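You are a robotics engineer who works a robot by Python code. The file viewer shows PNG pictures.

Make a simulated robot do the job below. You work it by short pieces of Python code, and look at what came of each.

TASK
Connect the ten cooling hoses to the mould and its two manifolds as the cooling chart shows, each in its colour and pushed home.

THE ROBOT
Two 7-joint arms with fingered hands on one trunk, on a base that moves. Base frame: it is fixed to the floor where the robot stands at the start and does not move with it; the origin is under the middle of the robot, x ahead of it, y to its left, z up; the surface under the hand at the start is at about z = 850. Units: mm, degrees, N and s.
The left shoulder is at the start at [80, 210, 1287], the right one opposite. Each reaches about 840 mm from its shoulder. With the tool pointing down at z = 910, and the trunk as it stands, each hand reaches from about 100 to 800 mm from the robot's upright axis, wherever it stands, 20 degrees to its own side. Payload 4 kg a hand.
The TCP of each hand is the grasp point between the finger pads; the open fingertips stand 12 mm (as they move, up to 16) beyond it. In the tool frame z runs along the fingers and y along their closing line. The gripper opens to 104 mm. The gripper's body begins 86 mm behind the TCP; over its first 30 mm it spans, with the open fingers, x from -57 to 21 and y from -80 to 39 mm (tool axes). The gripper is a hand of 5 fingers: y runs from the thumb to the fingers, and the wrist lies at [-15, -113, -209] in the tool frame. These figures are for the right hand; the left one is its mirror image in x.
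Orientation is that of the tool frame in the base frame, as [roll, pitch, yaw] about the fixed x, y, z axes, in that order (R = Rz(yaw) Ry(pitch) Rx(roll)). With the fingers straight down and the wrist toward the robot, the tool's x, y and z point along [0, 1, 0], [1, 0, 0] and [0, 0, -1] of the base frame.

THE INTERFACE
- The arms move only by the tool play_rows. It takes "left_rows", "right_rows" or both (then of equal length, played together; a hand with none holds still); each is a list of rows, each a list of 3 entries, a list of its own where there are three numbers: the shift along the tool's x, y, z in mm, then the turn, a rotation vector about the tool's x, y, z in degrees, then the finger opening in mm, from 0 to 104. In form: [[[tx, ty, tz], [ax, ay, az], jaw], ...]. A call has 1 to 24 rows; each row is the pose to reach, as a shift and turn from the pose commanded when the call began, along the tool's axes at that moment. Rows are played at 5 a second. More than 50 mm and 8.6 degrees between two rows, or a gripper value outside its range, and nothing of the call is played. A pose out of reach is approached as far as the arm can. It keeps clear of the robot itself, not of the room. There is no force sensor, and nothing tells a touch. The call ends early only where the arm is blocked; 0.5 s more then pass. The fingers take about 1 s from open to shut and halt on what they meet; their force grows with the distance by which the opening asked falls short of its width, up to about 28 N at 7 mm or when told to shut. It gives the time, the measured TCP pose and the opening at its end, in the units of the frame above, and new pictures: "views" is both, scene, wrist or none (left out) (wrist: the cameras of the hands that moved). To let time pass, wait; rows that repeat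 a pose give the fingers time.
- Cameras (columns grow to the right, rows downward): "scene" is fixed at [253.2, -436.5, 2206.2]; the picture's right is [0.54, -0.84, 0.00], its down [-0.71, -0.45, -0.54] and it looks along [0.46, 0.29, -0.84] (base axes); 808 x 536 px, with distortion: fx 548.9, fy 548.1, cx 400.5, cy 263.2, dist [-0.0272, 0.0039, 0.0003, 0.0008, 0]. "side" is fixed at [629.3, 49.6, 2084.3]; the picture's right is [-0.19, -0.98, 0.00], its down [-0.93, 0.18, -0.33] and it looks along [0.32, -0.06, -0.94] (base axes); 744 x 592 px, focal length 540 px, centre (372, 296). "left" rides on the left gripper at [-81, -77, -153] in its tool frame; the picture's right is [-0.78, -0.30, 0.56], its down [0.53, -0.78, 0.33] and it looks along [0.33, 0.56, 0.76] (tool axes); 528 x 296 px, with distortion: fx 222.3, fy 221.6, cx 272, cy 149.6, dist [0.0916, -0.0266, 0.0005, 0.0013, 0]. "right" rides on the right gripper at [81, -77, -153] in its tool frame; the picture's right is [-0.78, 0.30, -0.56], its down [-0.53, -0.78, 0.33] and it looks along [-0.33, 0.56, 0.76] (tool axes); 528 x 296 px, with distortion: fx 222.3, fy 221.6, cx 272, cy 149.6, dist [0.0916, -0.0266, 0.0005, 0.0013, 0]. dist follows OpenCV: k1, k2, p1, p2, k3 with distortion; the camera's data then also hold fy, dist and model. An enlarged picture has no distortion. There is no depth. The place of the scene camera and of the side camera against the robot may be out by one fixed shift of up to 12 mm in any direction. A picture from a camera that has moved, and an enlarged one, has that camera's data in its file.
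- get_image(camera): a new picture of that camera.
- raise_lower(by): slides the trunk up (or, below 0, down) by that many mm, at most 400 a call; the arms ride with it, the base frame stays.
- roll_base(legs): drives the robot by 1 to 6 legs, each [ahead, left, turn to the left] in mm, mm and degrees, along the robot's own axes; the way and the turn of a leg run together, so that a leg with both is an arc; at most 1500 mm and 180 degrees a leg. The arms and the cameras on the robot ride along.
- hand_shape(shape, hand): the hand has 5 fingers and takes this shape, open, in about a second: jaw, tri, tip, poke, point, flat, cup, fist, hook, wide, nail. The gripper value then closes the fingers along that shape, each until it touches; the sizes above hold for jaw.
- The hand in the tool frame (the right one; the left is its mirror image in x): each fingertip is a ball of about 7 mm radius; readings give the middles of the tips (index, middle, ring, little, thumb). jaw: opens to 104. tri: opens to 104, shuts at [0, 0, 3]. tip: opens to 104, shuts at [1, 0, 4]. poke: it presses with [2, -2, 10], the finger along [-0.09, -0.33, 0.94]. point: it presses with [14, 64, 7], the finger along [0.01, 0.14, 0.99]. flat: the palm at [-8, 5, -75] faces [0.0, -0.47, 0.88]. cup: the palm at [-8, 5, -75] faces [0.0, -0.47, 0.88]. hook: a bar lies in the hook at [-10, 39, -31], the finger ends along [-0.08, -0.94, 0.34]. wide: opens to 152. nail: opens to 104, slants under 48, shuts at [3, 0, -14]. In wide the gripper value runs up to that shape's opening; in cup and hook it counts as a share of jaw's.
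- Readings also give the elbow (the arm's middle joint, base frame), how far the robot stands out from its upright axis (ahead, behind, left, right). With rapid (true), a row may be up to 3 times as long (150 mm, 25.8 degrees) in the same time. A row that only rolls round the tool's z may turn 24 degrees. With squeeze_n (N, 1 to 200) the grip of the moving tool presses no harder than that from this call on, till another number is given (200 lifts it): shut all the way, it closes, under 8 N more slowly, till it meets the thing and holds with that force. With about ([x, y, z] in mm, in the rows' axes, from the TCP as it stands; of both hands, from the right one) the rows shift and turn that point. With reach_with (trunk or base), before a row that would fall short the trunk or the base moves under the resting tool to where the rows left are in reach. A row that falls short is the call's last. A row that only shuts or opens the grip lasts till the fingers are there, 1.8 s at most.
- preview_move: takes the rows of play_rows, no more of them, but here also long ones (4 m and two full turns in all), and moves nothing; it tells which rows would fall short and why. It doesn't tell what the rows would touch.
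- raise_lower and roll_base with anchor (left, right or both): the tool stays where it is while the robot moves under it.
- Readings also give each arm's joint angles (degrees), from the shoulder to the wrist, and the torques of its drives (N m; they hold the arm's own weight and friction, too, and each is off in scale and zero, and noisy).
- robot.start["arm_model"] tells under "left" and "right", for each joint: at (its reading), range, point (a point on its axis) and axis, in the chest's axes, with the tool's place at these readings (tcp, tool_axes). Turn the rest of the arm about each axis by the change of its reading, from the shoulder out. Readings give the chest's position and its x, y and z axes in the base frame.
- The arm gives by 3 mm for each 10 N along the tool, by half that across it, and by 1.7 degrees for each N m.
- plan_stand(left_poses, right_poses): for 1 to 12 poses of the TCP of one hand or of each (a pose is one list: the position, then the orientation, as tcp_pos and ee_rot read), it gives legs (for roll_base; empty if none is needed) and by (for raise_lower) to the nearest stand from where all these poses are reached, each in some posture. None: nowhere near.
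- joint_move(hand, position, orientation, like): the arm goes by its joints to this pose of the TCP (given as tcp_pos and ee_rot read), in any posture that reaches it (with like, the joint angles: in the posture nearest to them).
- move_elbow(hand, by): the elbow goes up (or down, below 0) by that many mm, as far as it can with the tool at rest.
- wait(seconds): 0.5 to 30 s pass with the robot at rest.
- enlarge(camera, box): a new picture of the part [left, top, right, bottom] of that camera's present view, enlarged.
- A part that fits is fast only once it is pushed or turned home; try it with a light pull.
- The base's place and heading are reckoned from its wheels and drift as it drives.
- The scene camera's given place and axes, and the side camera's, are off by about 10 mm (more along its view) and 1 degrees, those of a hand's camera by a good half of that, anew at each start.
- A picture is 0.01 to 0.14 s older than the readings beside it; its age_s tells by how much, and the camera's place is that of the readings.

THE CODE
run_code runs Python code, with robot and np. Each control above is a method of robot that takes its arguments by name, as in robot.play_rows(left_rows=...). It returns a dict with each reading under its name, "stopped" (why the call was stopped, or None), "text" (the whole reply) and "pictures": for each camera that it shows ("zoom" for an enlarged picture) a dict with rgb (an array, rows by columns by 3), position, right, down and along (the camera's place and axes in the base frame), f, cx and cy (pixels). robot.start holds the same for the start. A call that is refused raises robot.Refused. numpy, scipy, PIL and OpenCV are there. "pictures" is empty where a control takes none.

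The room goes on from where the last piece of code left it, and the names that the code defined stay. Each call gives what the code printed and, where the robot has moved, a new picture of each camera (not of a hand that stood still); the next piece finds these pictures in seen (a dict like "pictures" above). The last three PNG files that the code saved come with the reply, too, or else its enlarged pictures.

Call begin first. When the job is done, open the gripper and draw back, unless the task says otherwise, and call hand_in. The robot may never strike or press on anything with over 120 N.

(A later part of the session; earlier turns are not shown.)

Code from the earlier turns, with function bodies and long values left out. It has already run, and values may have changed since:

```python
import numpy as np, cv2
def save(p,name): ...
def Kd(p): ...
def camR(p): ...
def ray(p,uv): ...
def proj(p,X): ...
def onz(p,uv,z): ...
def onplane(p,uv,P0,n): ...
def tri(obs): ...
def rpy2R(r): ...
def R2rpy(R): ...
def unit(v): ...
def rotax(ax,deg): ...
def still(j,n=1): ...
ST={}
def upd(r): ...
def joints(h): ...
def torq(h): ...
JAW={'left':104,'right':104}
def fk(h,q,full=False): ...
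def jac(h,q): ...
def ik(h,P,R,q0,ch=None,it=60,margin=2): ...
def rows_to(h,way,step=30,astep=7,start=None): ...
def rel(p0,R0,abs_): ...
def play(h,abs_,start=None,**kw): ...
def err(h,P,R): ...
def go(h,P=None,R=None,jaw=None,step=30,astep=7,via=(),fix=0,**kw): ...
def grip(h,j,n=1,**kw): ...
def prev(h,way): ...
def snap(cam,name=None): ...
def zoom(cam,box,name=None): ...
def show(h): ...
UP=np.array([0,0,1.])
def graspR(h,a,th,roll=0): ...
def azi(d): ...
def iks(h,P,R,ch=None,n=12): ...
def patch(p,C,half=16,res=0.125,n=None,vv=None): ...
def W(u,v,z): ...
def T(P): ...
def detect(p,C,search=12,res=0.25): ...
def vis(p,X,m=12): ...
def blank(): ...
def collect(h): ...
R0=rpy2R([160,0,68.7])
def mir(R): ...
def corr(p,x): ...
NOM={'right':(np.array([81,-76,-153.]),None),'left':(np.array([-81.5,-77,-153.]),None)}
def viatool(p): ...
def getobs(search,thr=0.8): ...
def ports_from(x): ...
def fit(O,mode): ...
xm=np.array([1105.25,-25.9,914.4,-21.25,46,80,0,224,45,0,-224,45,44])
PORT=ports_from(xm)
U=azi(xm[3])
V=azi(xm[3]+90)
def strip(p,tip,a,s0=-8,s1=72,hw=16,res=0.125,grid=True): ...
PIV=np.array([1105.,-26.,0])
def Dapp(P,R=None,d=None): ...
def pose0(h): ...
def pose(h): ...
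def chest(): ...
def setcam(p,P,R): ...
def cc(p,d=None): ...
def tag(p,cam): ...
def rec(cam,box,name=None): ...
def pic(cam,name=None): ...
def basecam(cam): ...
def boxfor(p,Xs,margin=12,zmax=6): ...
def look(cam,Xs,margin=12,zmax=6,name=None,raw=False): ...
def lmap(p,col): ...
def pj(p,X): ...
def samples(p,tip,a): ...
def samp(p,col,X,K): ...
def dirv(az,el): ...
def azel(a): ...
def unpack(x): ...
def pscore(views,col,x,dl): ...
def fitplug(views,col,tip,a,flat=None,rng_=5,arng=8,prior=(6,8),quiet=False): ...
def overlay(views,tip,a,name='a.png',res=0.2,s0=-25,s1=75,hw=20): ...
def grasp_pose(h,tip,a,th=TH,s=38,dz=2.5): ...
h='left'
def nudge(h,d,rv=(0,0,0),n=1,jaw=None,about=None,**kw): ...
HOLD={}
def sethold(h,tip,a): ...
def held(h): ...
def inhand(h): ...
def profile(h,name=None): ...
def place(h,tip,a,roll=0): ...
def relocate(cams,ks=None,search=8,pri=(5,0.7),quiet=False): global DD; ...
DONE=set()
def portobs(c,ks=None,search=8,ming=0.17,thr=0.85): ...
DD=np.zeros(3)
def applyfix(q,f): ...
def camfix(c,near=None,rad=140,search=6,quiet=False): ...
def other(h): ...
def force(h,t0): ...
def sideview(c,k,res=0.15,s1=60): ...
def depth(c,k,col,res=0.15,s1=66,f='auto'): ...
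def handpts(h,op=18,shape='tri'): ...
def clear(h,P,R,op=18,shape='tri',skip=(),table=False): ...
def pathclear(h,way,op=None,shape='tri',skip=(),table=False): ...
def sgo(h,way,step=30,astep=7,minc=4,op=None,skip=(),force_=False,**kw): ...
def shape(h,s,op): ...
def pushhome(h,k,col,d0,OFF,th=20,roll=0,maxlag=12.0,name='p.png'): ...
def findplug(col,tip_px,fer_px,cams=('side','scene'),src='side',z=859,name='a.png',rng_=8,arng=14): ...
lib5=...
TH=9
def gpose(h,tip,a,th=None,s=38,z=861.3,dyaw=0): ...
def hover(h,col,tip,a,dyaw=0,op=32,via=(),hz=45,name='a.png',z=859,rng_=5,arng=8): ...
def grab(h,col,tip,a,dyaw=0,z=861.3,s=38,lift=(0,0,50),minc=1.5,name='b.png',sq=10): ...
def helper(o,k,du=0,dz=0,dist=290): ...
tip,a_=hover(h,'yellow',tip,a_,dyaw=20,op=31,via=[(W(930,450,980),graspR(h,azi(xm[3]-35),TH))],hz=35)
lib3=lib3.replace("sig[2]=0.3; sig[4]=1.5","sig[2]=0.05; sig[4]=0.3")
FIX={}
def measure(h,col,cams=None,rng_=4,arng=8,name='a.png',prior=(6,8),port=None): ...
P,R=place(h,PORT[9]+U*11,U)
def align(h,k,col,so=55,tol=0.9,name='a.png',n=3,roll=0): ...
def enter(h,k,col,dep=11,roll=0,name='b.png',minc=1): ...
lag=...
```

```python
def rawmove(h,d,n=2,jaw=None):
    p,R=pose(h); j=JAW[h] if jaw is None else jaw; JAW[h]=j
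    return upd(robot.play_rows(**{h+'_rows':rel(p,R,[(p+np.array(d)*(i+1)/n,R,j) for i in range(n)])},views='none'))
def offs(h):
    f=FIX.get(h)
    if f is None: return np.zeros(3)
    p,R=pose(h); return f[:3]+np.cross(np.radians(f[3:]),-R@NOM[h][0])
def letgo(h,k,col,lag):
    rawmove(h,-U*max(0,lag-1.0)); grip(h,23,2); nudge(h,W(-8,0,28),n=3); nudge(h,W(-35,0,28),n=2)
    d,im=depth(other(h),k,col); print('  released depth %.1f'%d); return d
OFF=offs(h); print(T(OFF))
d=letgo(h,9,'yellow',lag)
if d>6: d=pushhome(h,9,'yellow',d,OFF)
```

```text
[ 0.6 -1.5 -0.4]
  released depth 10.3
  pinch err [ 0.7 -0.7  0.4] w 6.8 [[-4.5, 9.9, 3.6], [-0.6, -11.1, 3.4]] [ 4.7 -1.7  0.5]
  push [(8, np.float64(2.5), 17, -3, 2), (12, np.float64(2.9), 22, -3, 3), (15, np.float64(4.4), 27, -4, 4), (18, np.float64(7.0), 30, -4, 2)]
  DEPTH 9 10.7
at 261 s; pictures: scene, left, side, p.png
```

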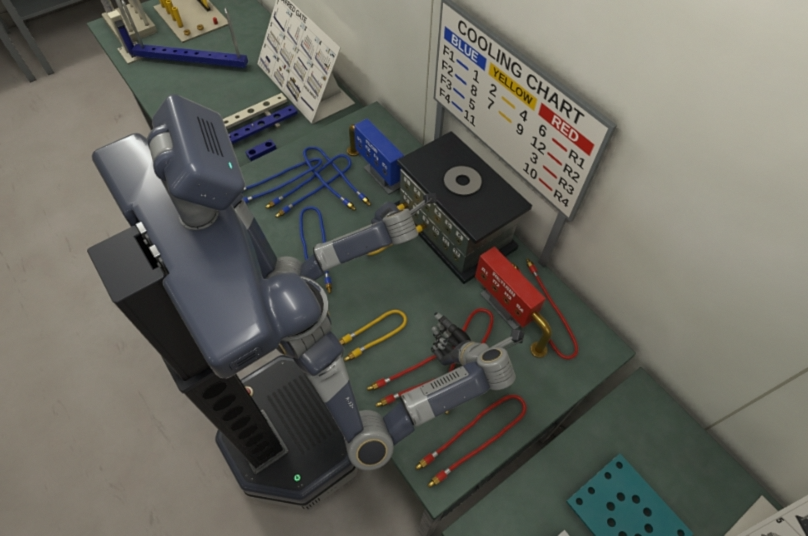

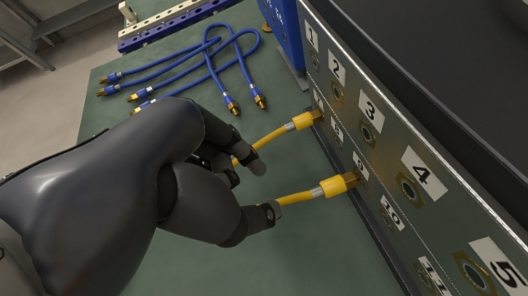

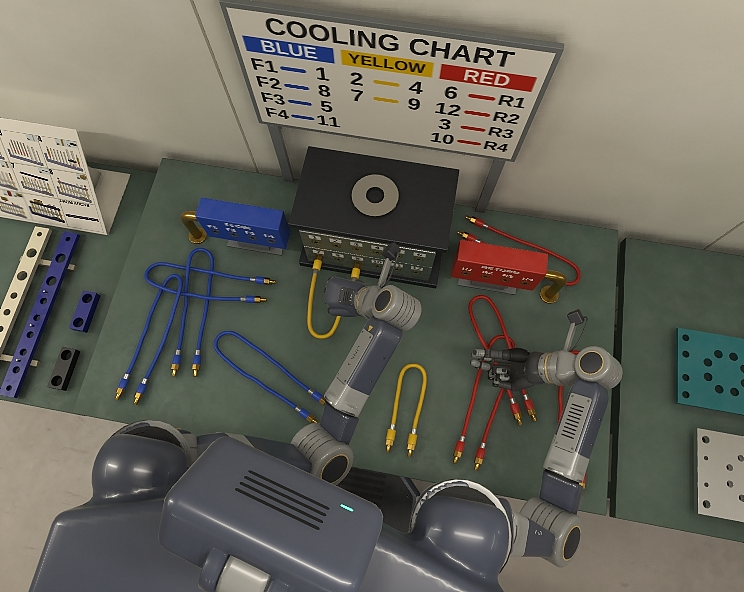

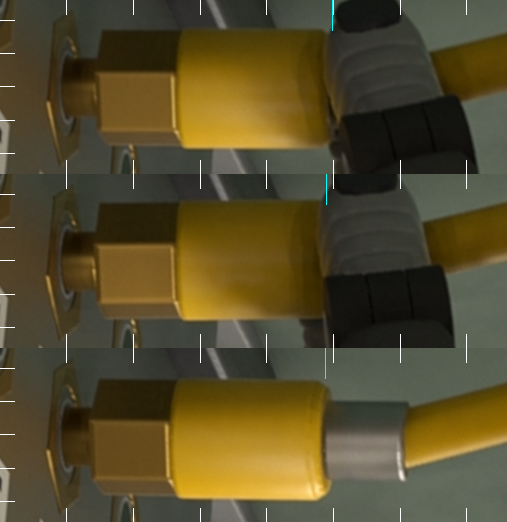

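```python
lib6 = r'''
def depth2(c,k,col,res=0.15,s1=66,f='auto'):
    """depth from the hex/sleeve border"""
    if isinstance(f,str):
        f=camfix(c,PORT[k],rad=150,quiet=True) if c in('left','right') else None
        if f is None and c in('left','right'): f=FIX.get(c)
    q=applyfix(look(c,[PORT[k]+U*15,PORT[k]-U*s1],margin=6),f); im=strip(q,PORT[k],U,-10,s1,13,res,grid=False)
    n=im.shape[0]; ss=np.arange(-10,s1,res)[:im.shape[1]]; x=im.astype(float)
    L=(x[...,0]+x[...,1]-2*x[...,2])/150 if col=='yellow' else lmap({'rgb':im},col)
    w_=np.abs(np.arange(n)-n/2)*res; w=int(0.9/res); es=[]
    for row in np.where(w_<7)[0]: es.append(np.convolve(L[row],np.r_[np.ones(w),-np.ones(w)]/w,'same'))
    e=np.mean(np.clip(es,0,None),0); e[(ss<8.5)|(ss>22)]=0; i=e.argmax()
    im=strip(q,PORT[k],U,-10,s1,13,res,grid=True); cv2.line(im,(i,0),(i,30),(0,255,255),1)
    wv=unit(PORT[k]-q['position']); par=7.5*(wv@U)/np.sqrt(1-(wv@U)**2)
    return 27-ss[i]-par,im
def spiral(h,rmax=5,turns=2,n=22,zs=0.75):
    p,R=pose(h); ab=[]
    for i in range(1,n+1):
        r=rmax*min(1,0.25+0.75*i/n); t=2*np.pi*turns*i/n; ab.append((p+V*r*np.cos(t)+UP*r*zs*np.sin(t),R,JAW[h]))
    ab+=[(p,R,JAW[h])]*2
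    return upd(robot.play_rows(**{h+'_rows':rel(p,R,ab)},views='none'))
def pushhome(h,k,col,d0,OFF,th=20,roll=0,Fp=29,name='p.png',s=58.5,cam=None):
    o=cam or other(h); R=graspR(h,U,th,roll); P=PORT[k]+U*(d0-s)-OFF-R[:,2]*3.0+UP*(-1.0)
    if ST[h+'_shape']!='tip':
        sgo(h,[(P+UP*55-U*45,R)]); shape(h,'tip',23)
    sgo(h,[(P+UP*22,R)],skip=(k,),minc=0); go(h,P,R,step=8)
    e,_=err(h,P,R)
    t0=torq(h); p0=pose(h)[0]; grip(h,0,3,squeeze_n=14); w=ST[h+'_gripper_width']; tips=[ST[h+'_fingertips'][i] for i in(0,4)]
    print('  pinch err',T(e),'w',w,tips,force(h,t0))
    ims=[]; tot=0; log=[]; F=force(h,t0); adv=0
    for rnd in range(4):
        for i in range(8):
            if F[0]>=Fp-1 or adv>15.5-d0+15: break
            dd=float(np.clip((Fp-F[0])/2.8,1.5,7)); rawmove(h,U*dd); tot+=dd; adv=float((pose(h)[0]-p0)@U); F=force(h,t0)
        d,im=depth2(o,k,col); log.append(('push',round(tot,1),round(adv,1),F.round().tolist(),round(d,1)))
        if d>=14.6 and rnd>0 or d>=15: break
        spiral(h,rmax=4.5+rnd*0.7); F=force(h,t0); adv=float((pose(h)[0]-p0)@U)
        log.append(('wig',round(adv,1),F.round().tolist()))
    ims.append(im); print('  ',log,[ST[h+'_fingertips'][i] for i in(0,4)])
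    rawmove(h,-U*(tot-adv+3),n=3)
    grip(h,22,2); nudge(h,W(-8,0,30),n=3); nudge(h,W(-35,0,30),n=2)
    d,im=depth(o,k,col); d2,im2=depth2(o,k,col); ims.append(im2); print('  DEPTH',k,round(d,1),round(d2,1)); save(np.vstack(ims),name)
    if d>5: DONE.add(k)
    return d
'''
open('lib6.py','w').write(lib6); exec(lib6)
print(depth2('right',9,'yellow')[0],depth2('right',7,'yellow')[0])
d=pushhome(h,9,'yellow',10.7,OFF)
```

```text
9.541018973367812 14.148663128400276
  pinch err [-0.4  0.7 -0.4] w 6.9 [[-2.2, 10.9, 3.5], [-0.5, -11.6, 3.0]] [2.3 1.4 0.9]
   [('push', 27.3, 18.0, [23.0, -2.0, 3.0], np.float64(9.1)), ('wig', 19.1, [20.0, -3.0, 6.0]), ('push', 30.6, 20.7, [24.0, -4.0, 5.0], np.float64(9.5)), ('wig', 23.8, [16.0, -1.0, 5.0]), ('push', 30.6, 23.8, [16.0, -1.0, 5.0], np.float64(13.7)), ('wig', 27.3, [10.0, -2.0, 9.0]), ('push', 30.6, 27.3, [10.0, -2.0, 9.0], np.float64(14.0)), ('wig', 26.3, [12.0, -1.0, 14.0])] [[-0.9, 8.3, 3.4], [15.8, -9.6, 0.2]]
  DEPTH 9 15.5 14.5
at 296 s; pictures: scene, left, side, p.png
```

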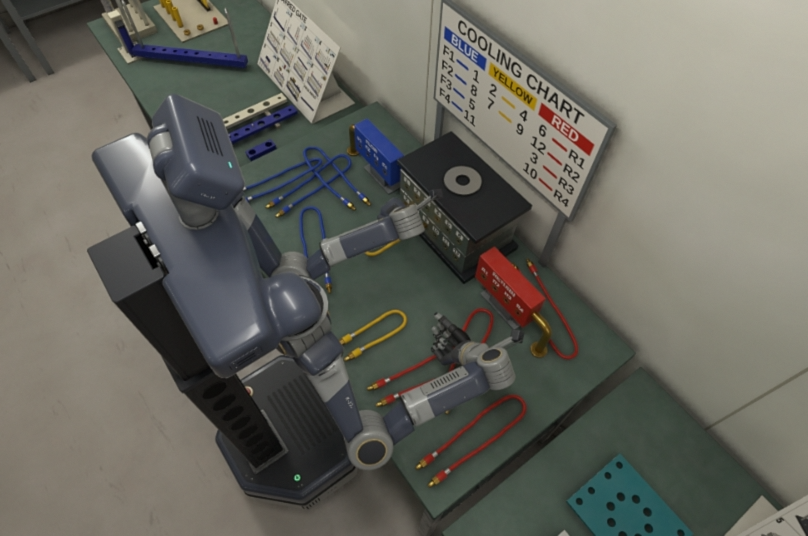

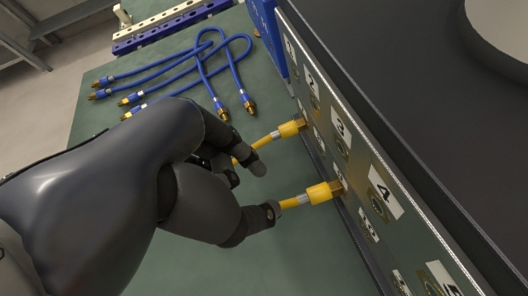

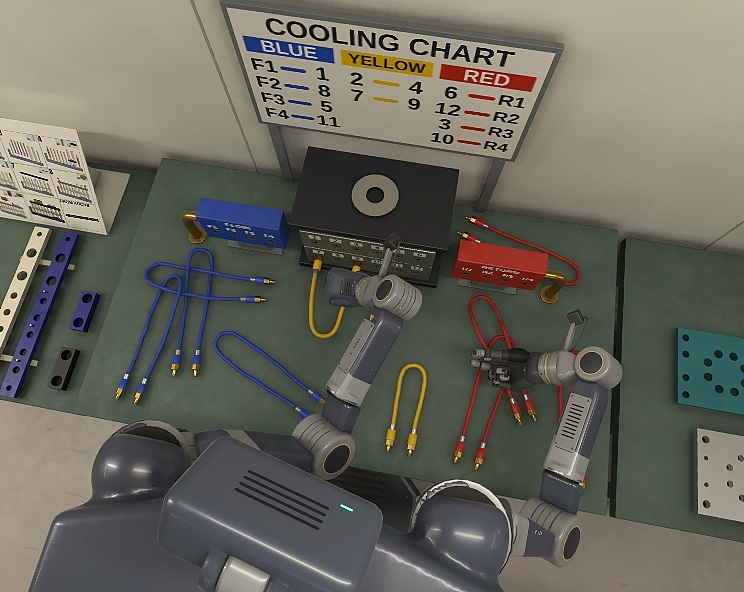

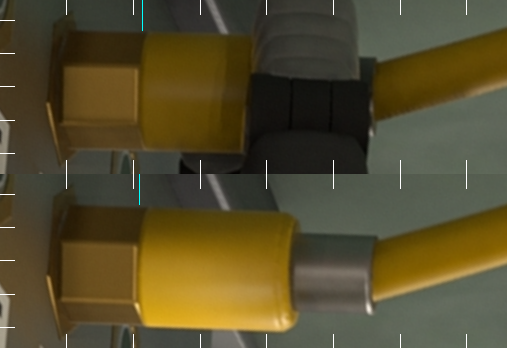

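```python
lib6=lib6.replace("return 27-ss[i]-par,im","return 27-ss[i]-par+0.9,im").replace("squeeze_n=14","squeeze_n=19").replace("s=58.5","s=57.5").replace("if d>=14.6 and rnd>0 or d>=15: break","if d>=14.8 and rnd>0 or d>=15.1: break").replace("Fp=29","Fp=26")
open('lib6.py','w').write(lib6); exec(lib6)
sgo(h,[(W(900,480,1020),graspR(h,azi(xm[3]-30),15))]); shape(h,'tri',32)
save(rec('side',[125,235,249,334]),'a.png'); save(rec('scene',[235,135,370,225]),'b.png')
```

```text
at 301 s; pictures: scene, left, side, a.png, b.png
```

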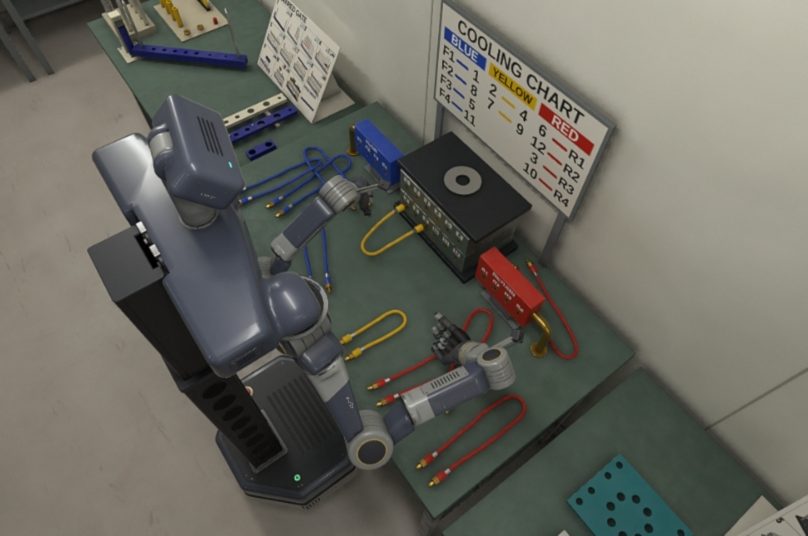

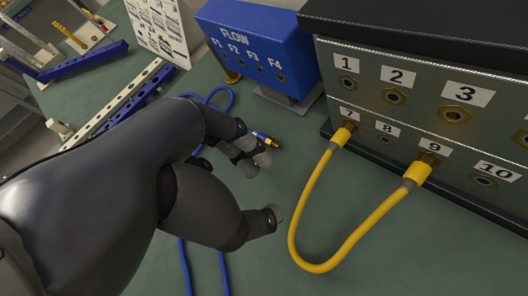

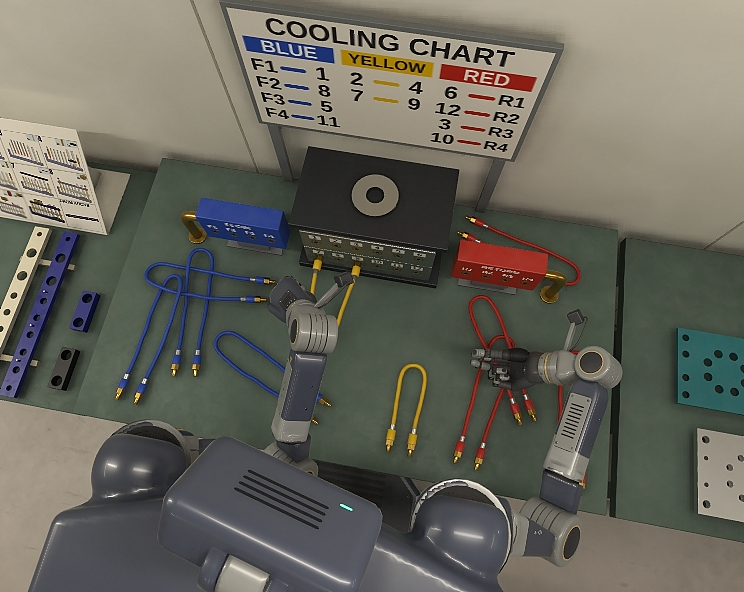

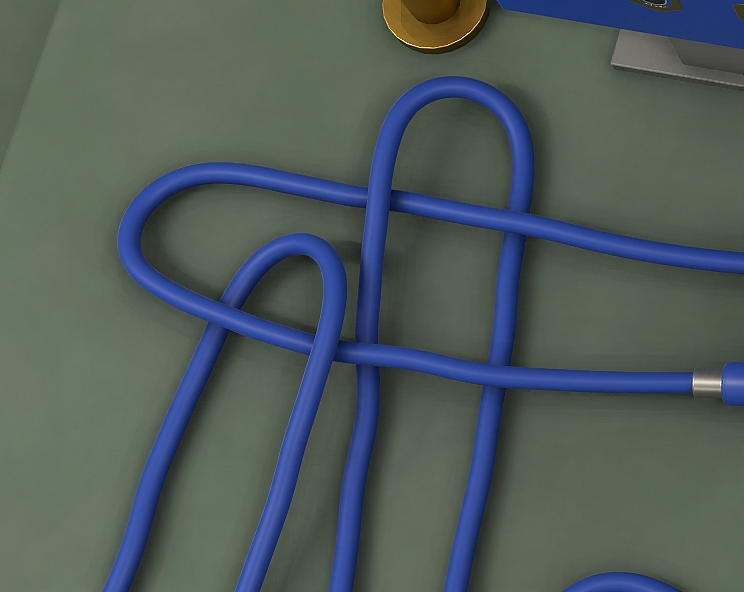

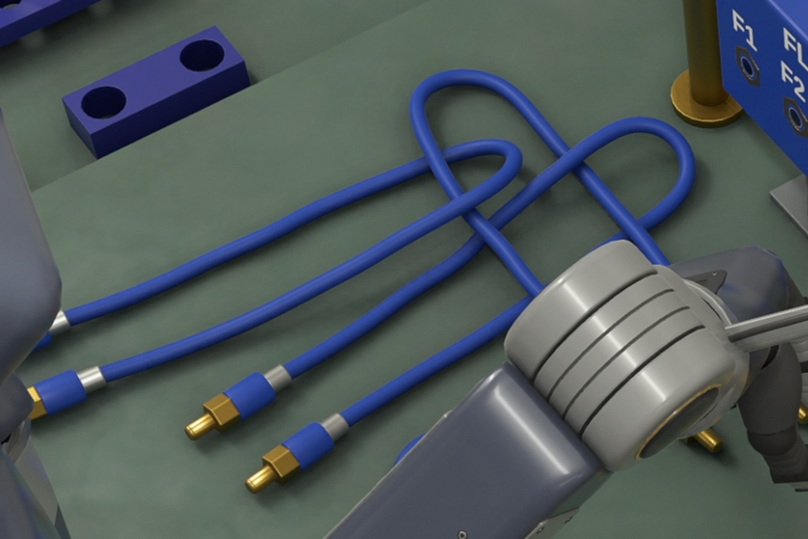

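```python
sgo(h,[(W(820,640,1020),graspR(h,azi(xm[3]-85),TH))])
tip,a_=findplug('blue',(268,300),(243,299),name='c.png')
tip,a_=hover(h,'blue',tip,a_)
ok=grab(h,'blue',tip,a_)
```

```text
plug tip [928.  603.4 858.9] az -81.8 el -0.1 sd [0.1 0.1 0.1 0.2 0.3] [('side', 60, 0.15), ('scene', 55, 0.2)]
plug tip [927.1 603.3 859. ] az -81.8 el 0.0 sd [0.1 0.1 0.1 0.3 0.3] [('left', 53, 0.11)]
  at [922.7 642.2 863.1] err [-1.1 -0.7 -1.8]
  width 12.6 11.0 [[-9.4, 11.0, 3.3], [9.2, 12.1, 4.7], [0.2, -16.0, 2.8]]
at 311 s; pictures: scene, left, side, c.png, a.png, b.png
```

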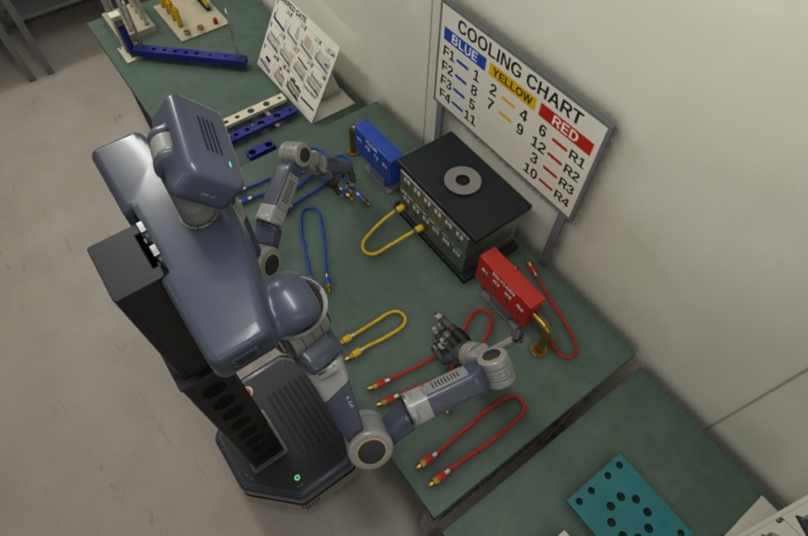

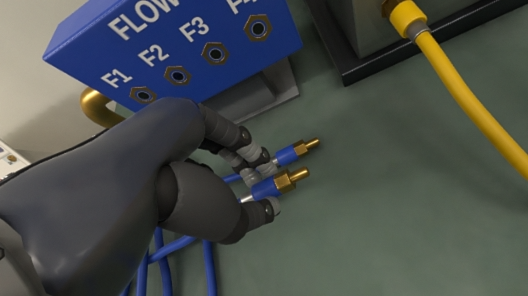

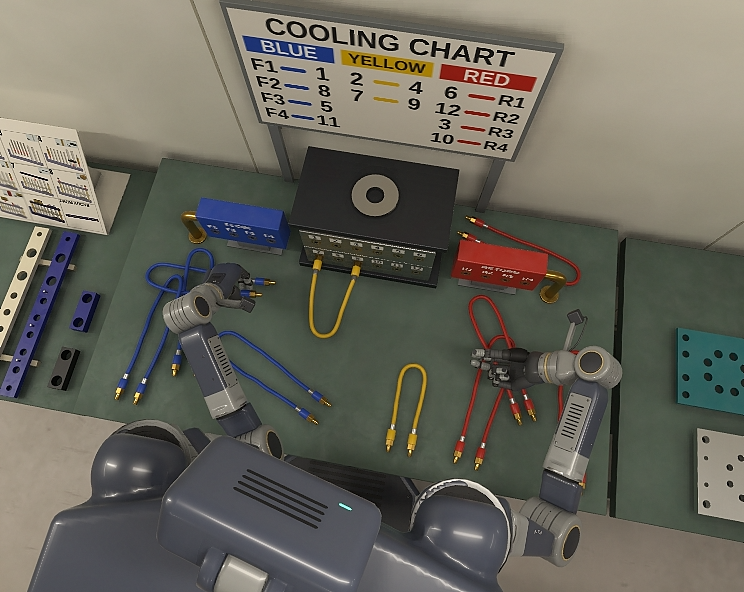

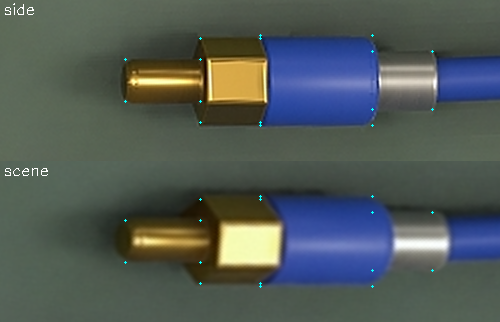

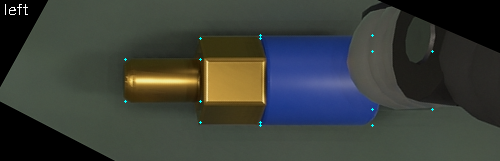

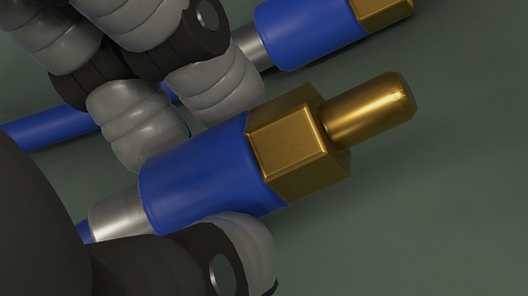

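```python
grip(h,0,2,squeeze_n=15)
p,R=pose(h); Rl=rotax(V,-35)@R
sgo(h,[(W(910,700,1030),R),(W(910,770,1150),Rl)],step=20); print(ST[h+'_gripper_width'])
upd(robot.raise_lower(by=150)); show(h); print(T(pose(h)[0]))
save(rec('scene',[200,60,420,260]),'a.png')
```

```text
11.4
left [1128.7  387.3 1299.1] [144.8  12.   70.2] w 11.3 q [   0.1   48.9   69.8  116.4   24.6 -108.6  -49. ] elb [899.0, 251.8, 1233.8]
[ 911.6  770.1 1299.1]
at 317 s; pictures: scene, right, left, side, a.png
```

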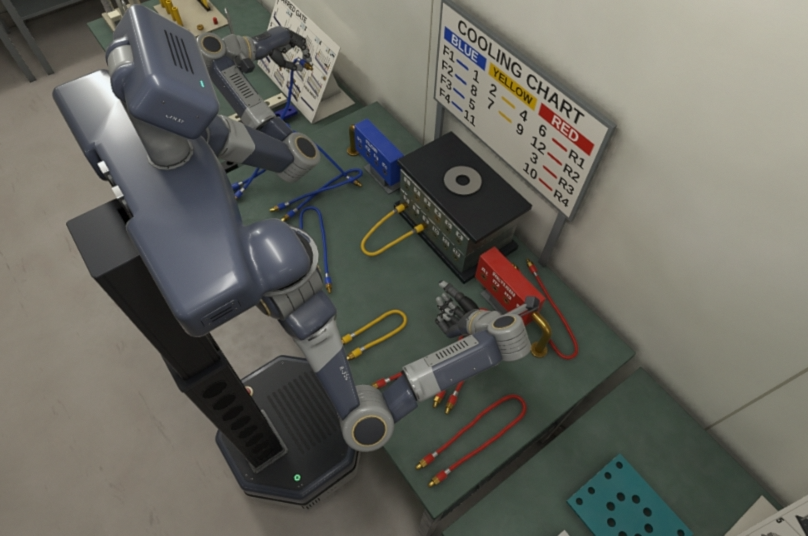

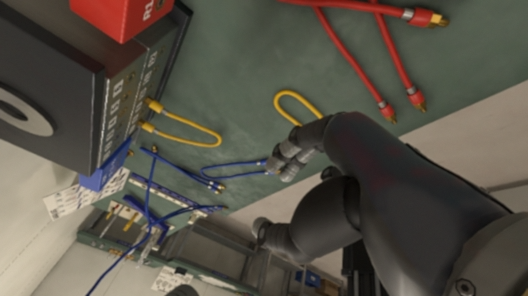

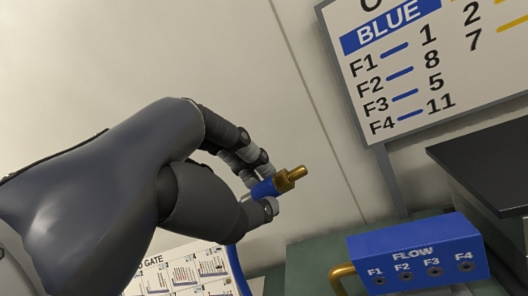

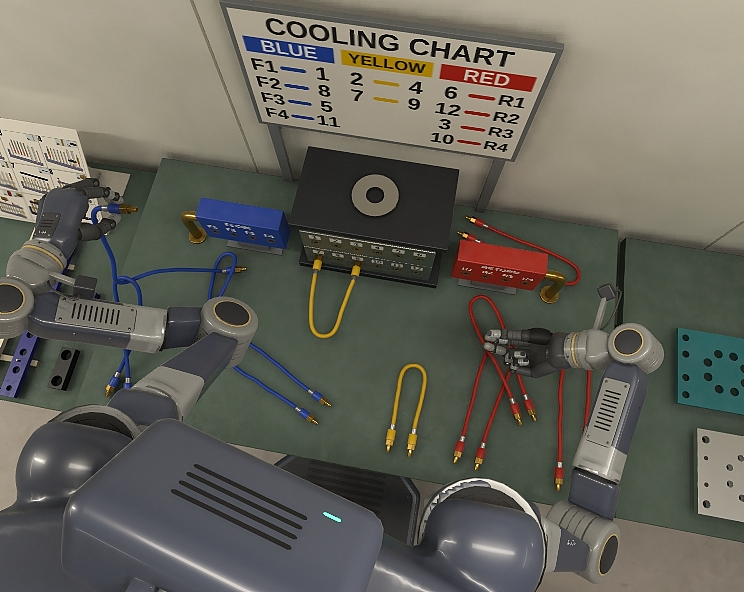

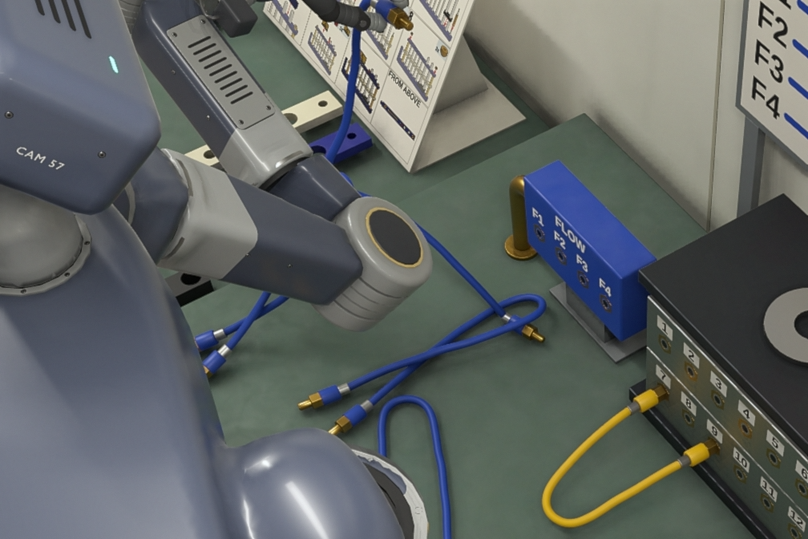

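```python
box=[W(900,780,1300),W(900,780,860),W(650,780,860),W(1020,650,860)]
save(look('right',box,margin=4),'a.png')
sgo(h,[(W(900,730,1440),rotax(V,-25)@Rl)],step=15); print(ST[h+'_gripper_width']); show(h)
save(look('right',box,margin=4),'b.png')
```

```text
10.7
left [1102.6  355.2 1440.9] [118.5  11.9  64.7] w 10.7 q [  1.7  48.1  62.8 127.9  46.4 -99.3 -32. ] elb [899.9, 256.2, 1225.6]
at 322 s; pictures: scene, left, side, a.png, b.png
```

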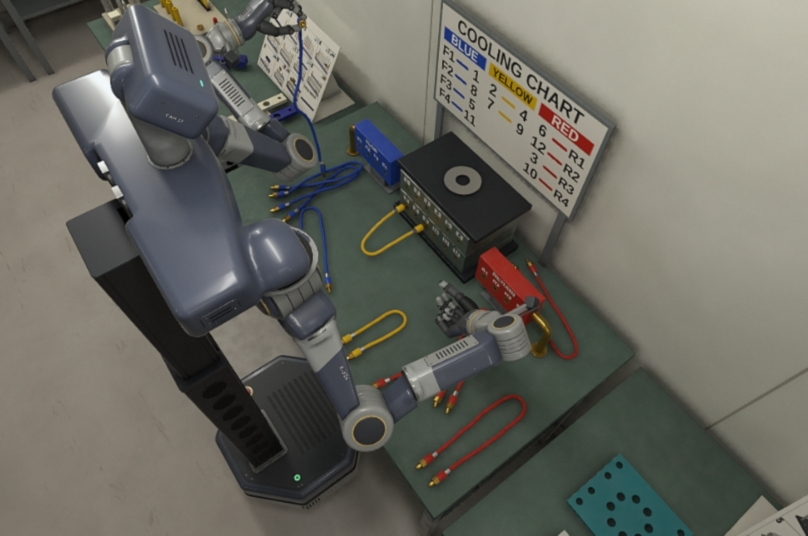

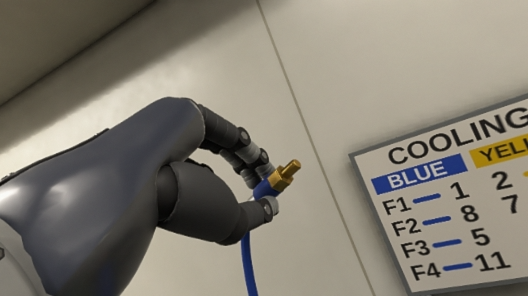

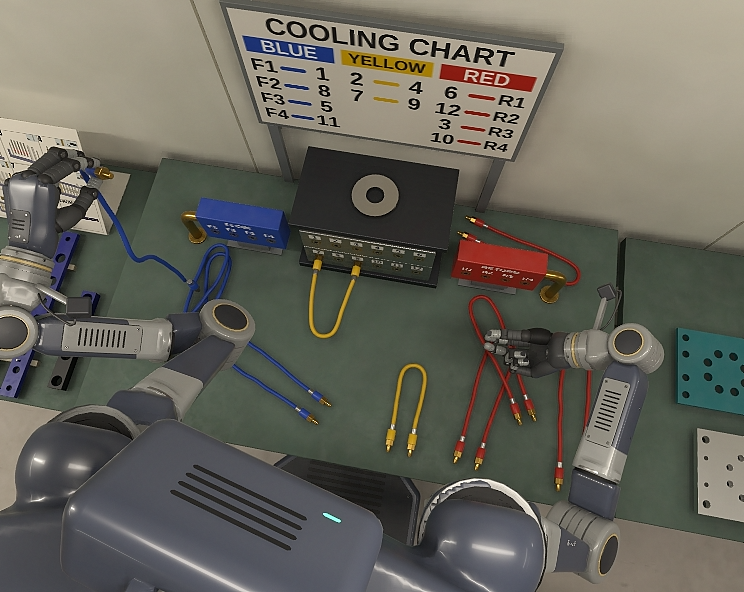

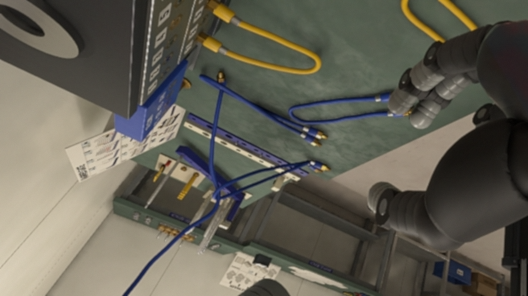

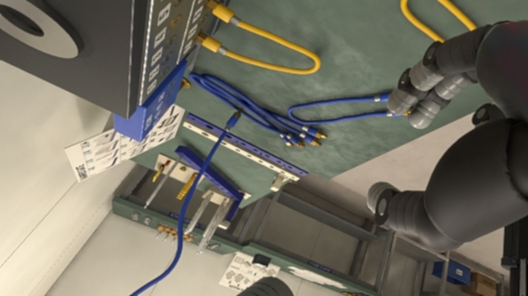

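```python
save(look(h,[held(h)[0],pose(h)[0]],margin=35),'a.png')
p,R=pose(h)
sgo(h,[(W(890,730,1480),R),(W(850,520,1480),R)],step=12); upd(robot.wait(seconds=1.5)); print(ST[h+'_gripper_width']); show(h)
```

```text
Traceback (most recent call last):
  File "code63", line 4, in <module>
    sgo(h,[(W(890,730,1480),R),(W(850,520,1480),R)],step=12); upd(robot.wait(seconds=1.5)); print(ST[h+'_gripper_width']); show(h)
    ~~~^^^^^^^^^^^^^^^^^^^^^^^^^^^^^^^^^^^^^^^^^^^^^^^^^^^^^
RuntimeError: reach: left hand would fall short: row 2 (row 2: the arm would meet the robot's body; short by 120.0 mm and 0.0 degrees; the last pose is in reach with the trunk moved by -100.0 mm; with reach_with the robot looks for a place from which the rows are in reach)
at 325 s; pictures: scene, side, a.png
```

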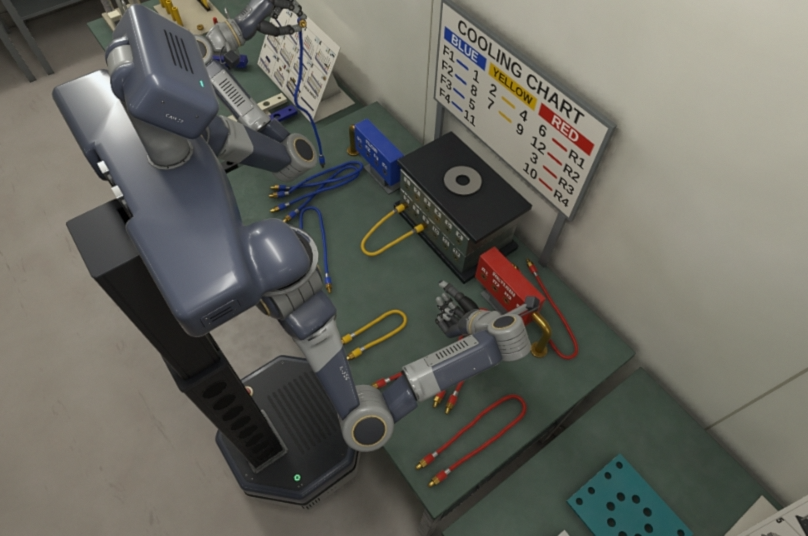

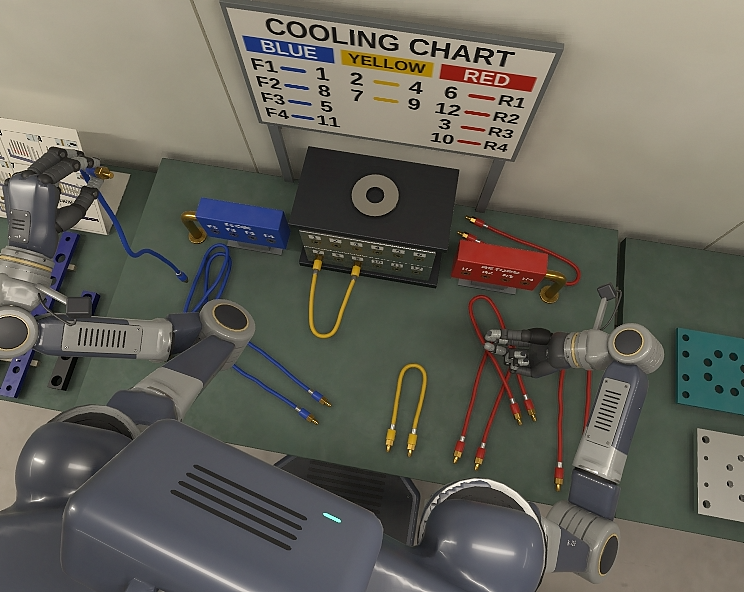

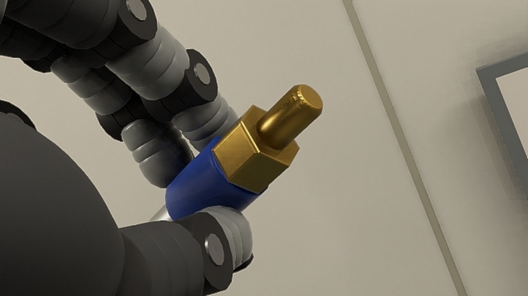

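```python
p,R=pose(h)
for yaw,tp in[(0,(930,560,1440)),(40,(900,480,1440)),(60,(860,400,1440)),(75,(830,360,1440))]:
    R2=rotax(UP,yaw)@R
    print(yaw,tp,prev(h,[(W(930,650,1450),rotax(UP,yaw/2)@R,None),(W(*tp),R2,None)]).split('\n')[0])
```

```text
0 (930, 560, 1440) every row is in reach
40 (900, 480, 1440) every row is in reach
60 (860, 400, 1440) every row is in reach
75 (830, 360, 1440) every row is in reach
at 325 s; pictures: scene, side
```

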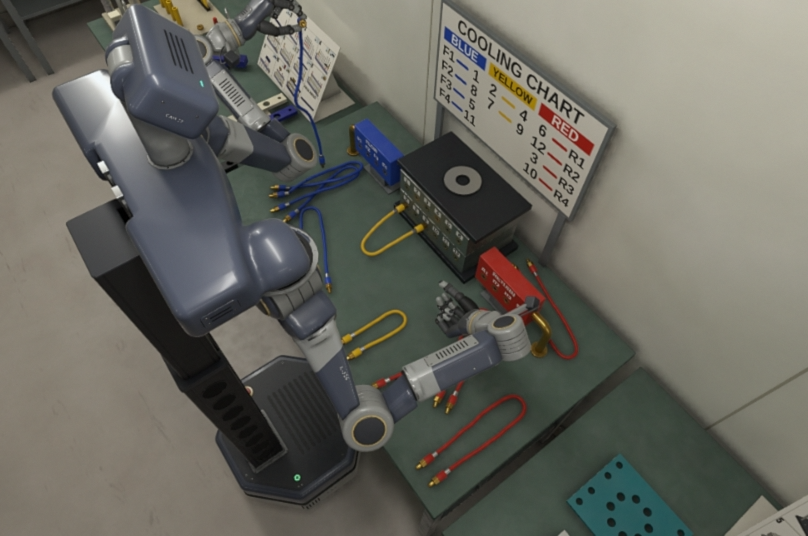

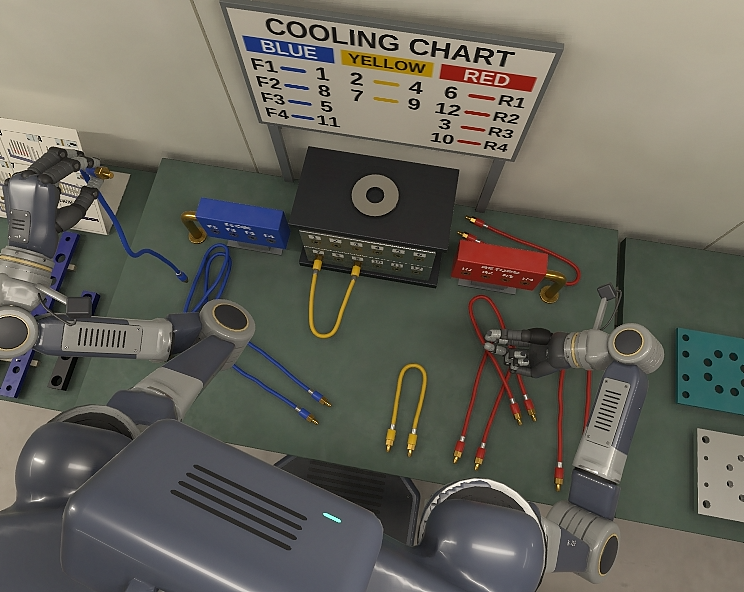

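```python
sgo(h,[(W(925,700,1480),rotax(UP,10)@R),(W(900,560,1480),rotax(UP,45)@R),(W(830,360,1480),rotax(UP,75)@R)],step=14,astep=4); upd(robot.wait(seconds=1.5)); print(ST[h+'_gripper_width']); show(h)
```

```text
0.1
left [ 902.9   32.6 1479.3] [118.2  11.5 139.7] w 0.1 q [ -72.    62.7   13.7   65.4 -137.8 -114.4   55. ] elb [682.7, 88.3, 1280.7]
at 335 s; pictures: scene, left, side
```

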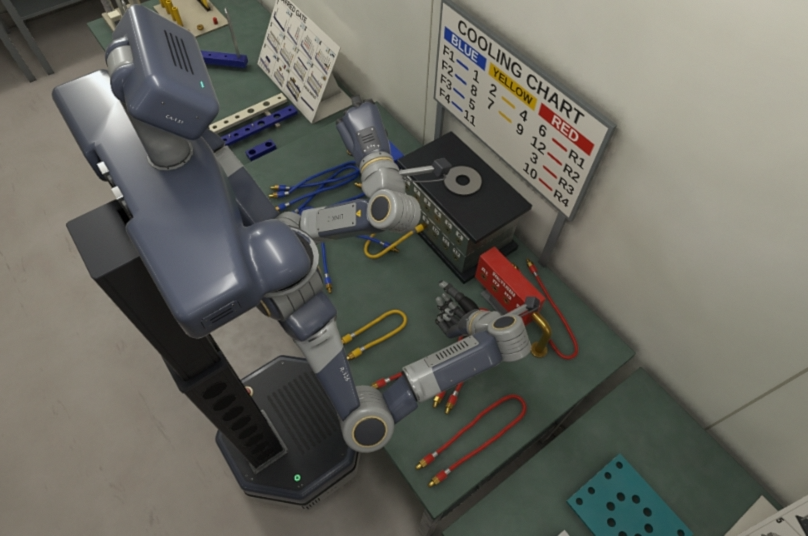

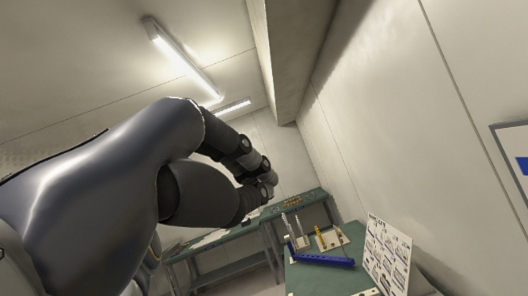

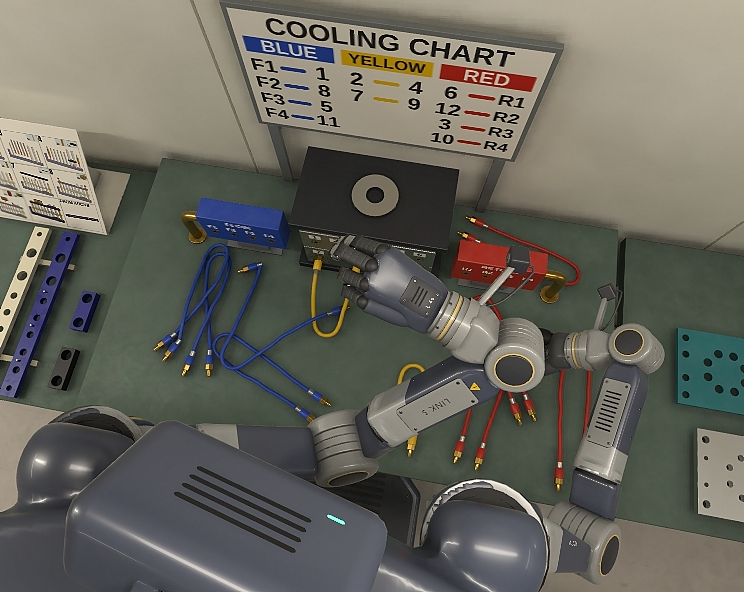

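```python
grip(h,32)
sgo(h,[(W(900,560,1400),rotax(UP,40)@R),(W(860,800,1250),rotax(V,-25)@graspR(h,azi(xm[3]-90),0))])
upd(robot.raise_lower(by=-150)); show(h); show('right')
save(rec('side',[150,220,420,435]),'a.png'); save(rec('scene',[270,150,440,300]),'b.png')
```

```text
Traceback (most recent call last):
  File "code66", line 3, in <module>
    sgo(h,[(W(900,560,1400),rotax(UP,40)@R),(W(860,800,1250),rotax(V,-25)@graspR(h,azi(xm[3]-90),0))])
    ~~~^^^^^^^^^^^^^^^^^^^^^^^^^^^^^^^^^^^^^^^^^^^^^^^^^^^^^^^^^^^^^^^^^^^^^^^^^^^^^^^^^^^^^^^^^^^^^^^
RuntimeError: reach: left hand would fall short: row 2, 3 (row 2: the arm would meet the robot's body; short by 52.0 mm and 10.0 degrees; another posture of the arm reaches the last pose; with reach_with the robot looks for a place from which the rows are in reach)
at 336 s; pictures: scene, left, side
```

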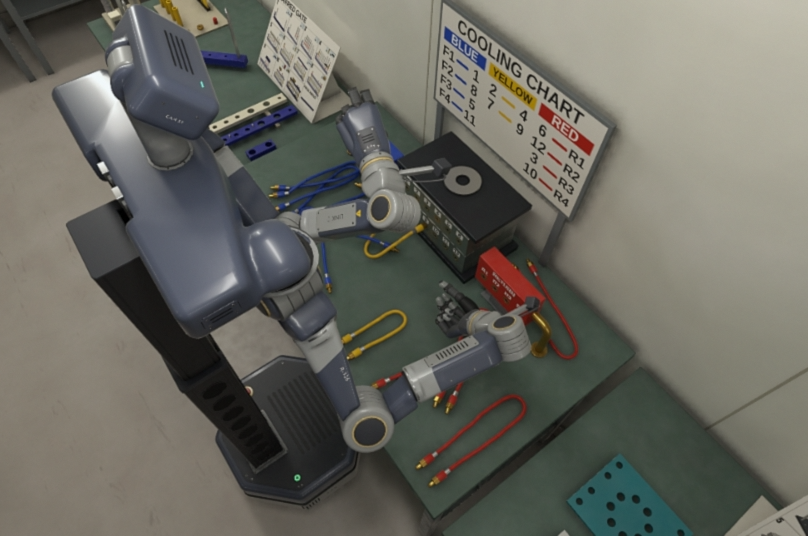

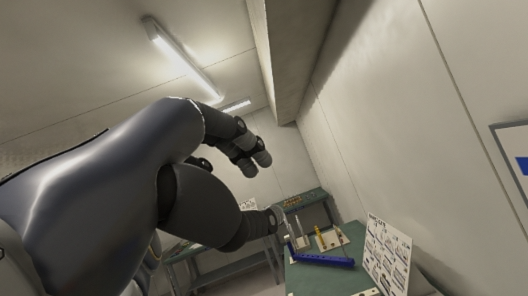

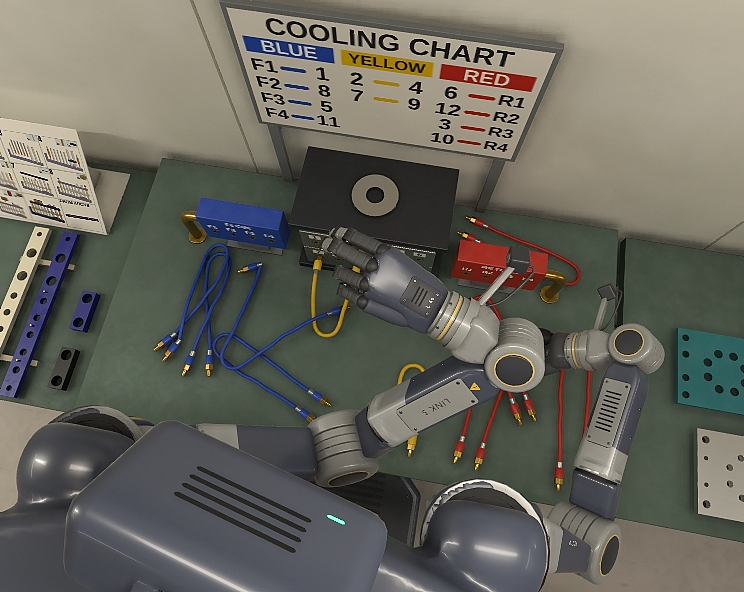

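```python
def jmove(h,P,R,like=None):
    Rz=rotax(UP,-DD[2]); P0_=Rz@(np.array(P)-PIV-[DD[0],DD[1],0])+PIV
    kw={} if like is None else dict(like=[float(x) for x in like])
    return upd(robot.joint_move(hand=h,position=[float(x) for x in P0_],orientation=[float(x) for x in R2rpy(Rz@R)],**kw))
jmove(h,W(880,860,1230),R0,like=[40,25,0,105,30,-90,-30]); show(h)
upd(robot.raise_lower(by=-150)); show(h); show('right')
save(rec('side',[150,220,420,435]),'a.png'); save(rec('scene',[270,150,440,300]),'b.png')
```

```text
left [1132.5  483.2 1230.2] [160.2  -0.1  69. ] w 31.4 q [ 51.8  31.7  10.5 101.8  42.7 -96.9 -42.4] elb [825.4, 416.3, 1168.1]
left [1131.1  483.  1080.4] [160.1   0.4  68.5] w 31.4 q [ 52.4  31.6  10.3 101.2  43.6 -96.7 -42.9] elb [822.8, 413.8, 1024.8]
right [ 831.7 -207.3  986. ] [-95.1  -0.1 -21.2] w 39.8 q [  81.1   42.5  -69.3   81.9   88.1 -103.8   87.6] elb [492.6, -233.6, 1066.0]
at 343 s; pictures: scene, right, left, side, a.png, b.png
```

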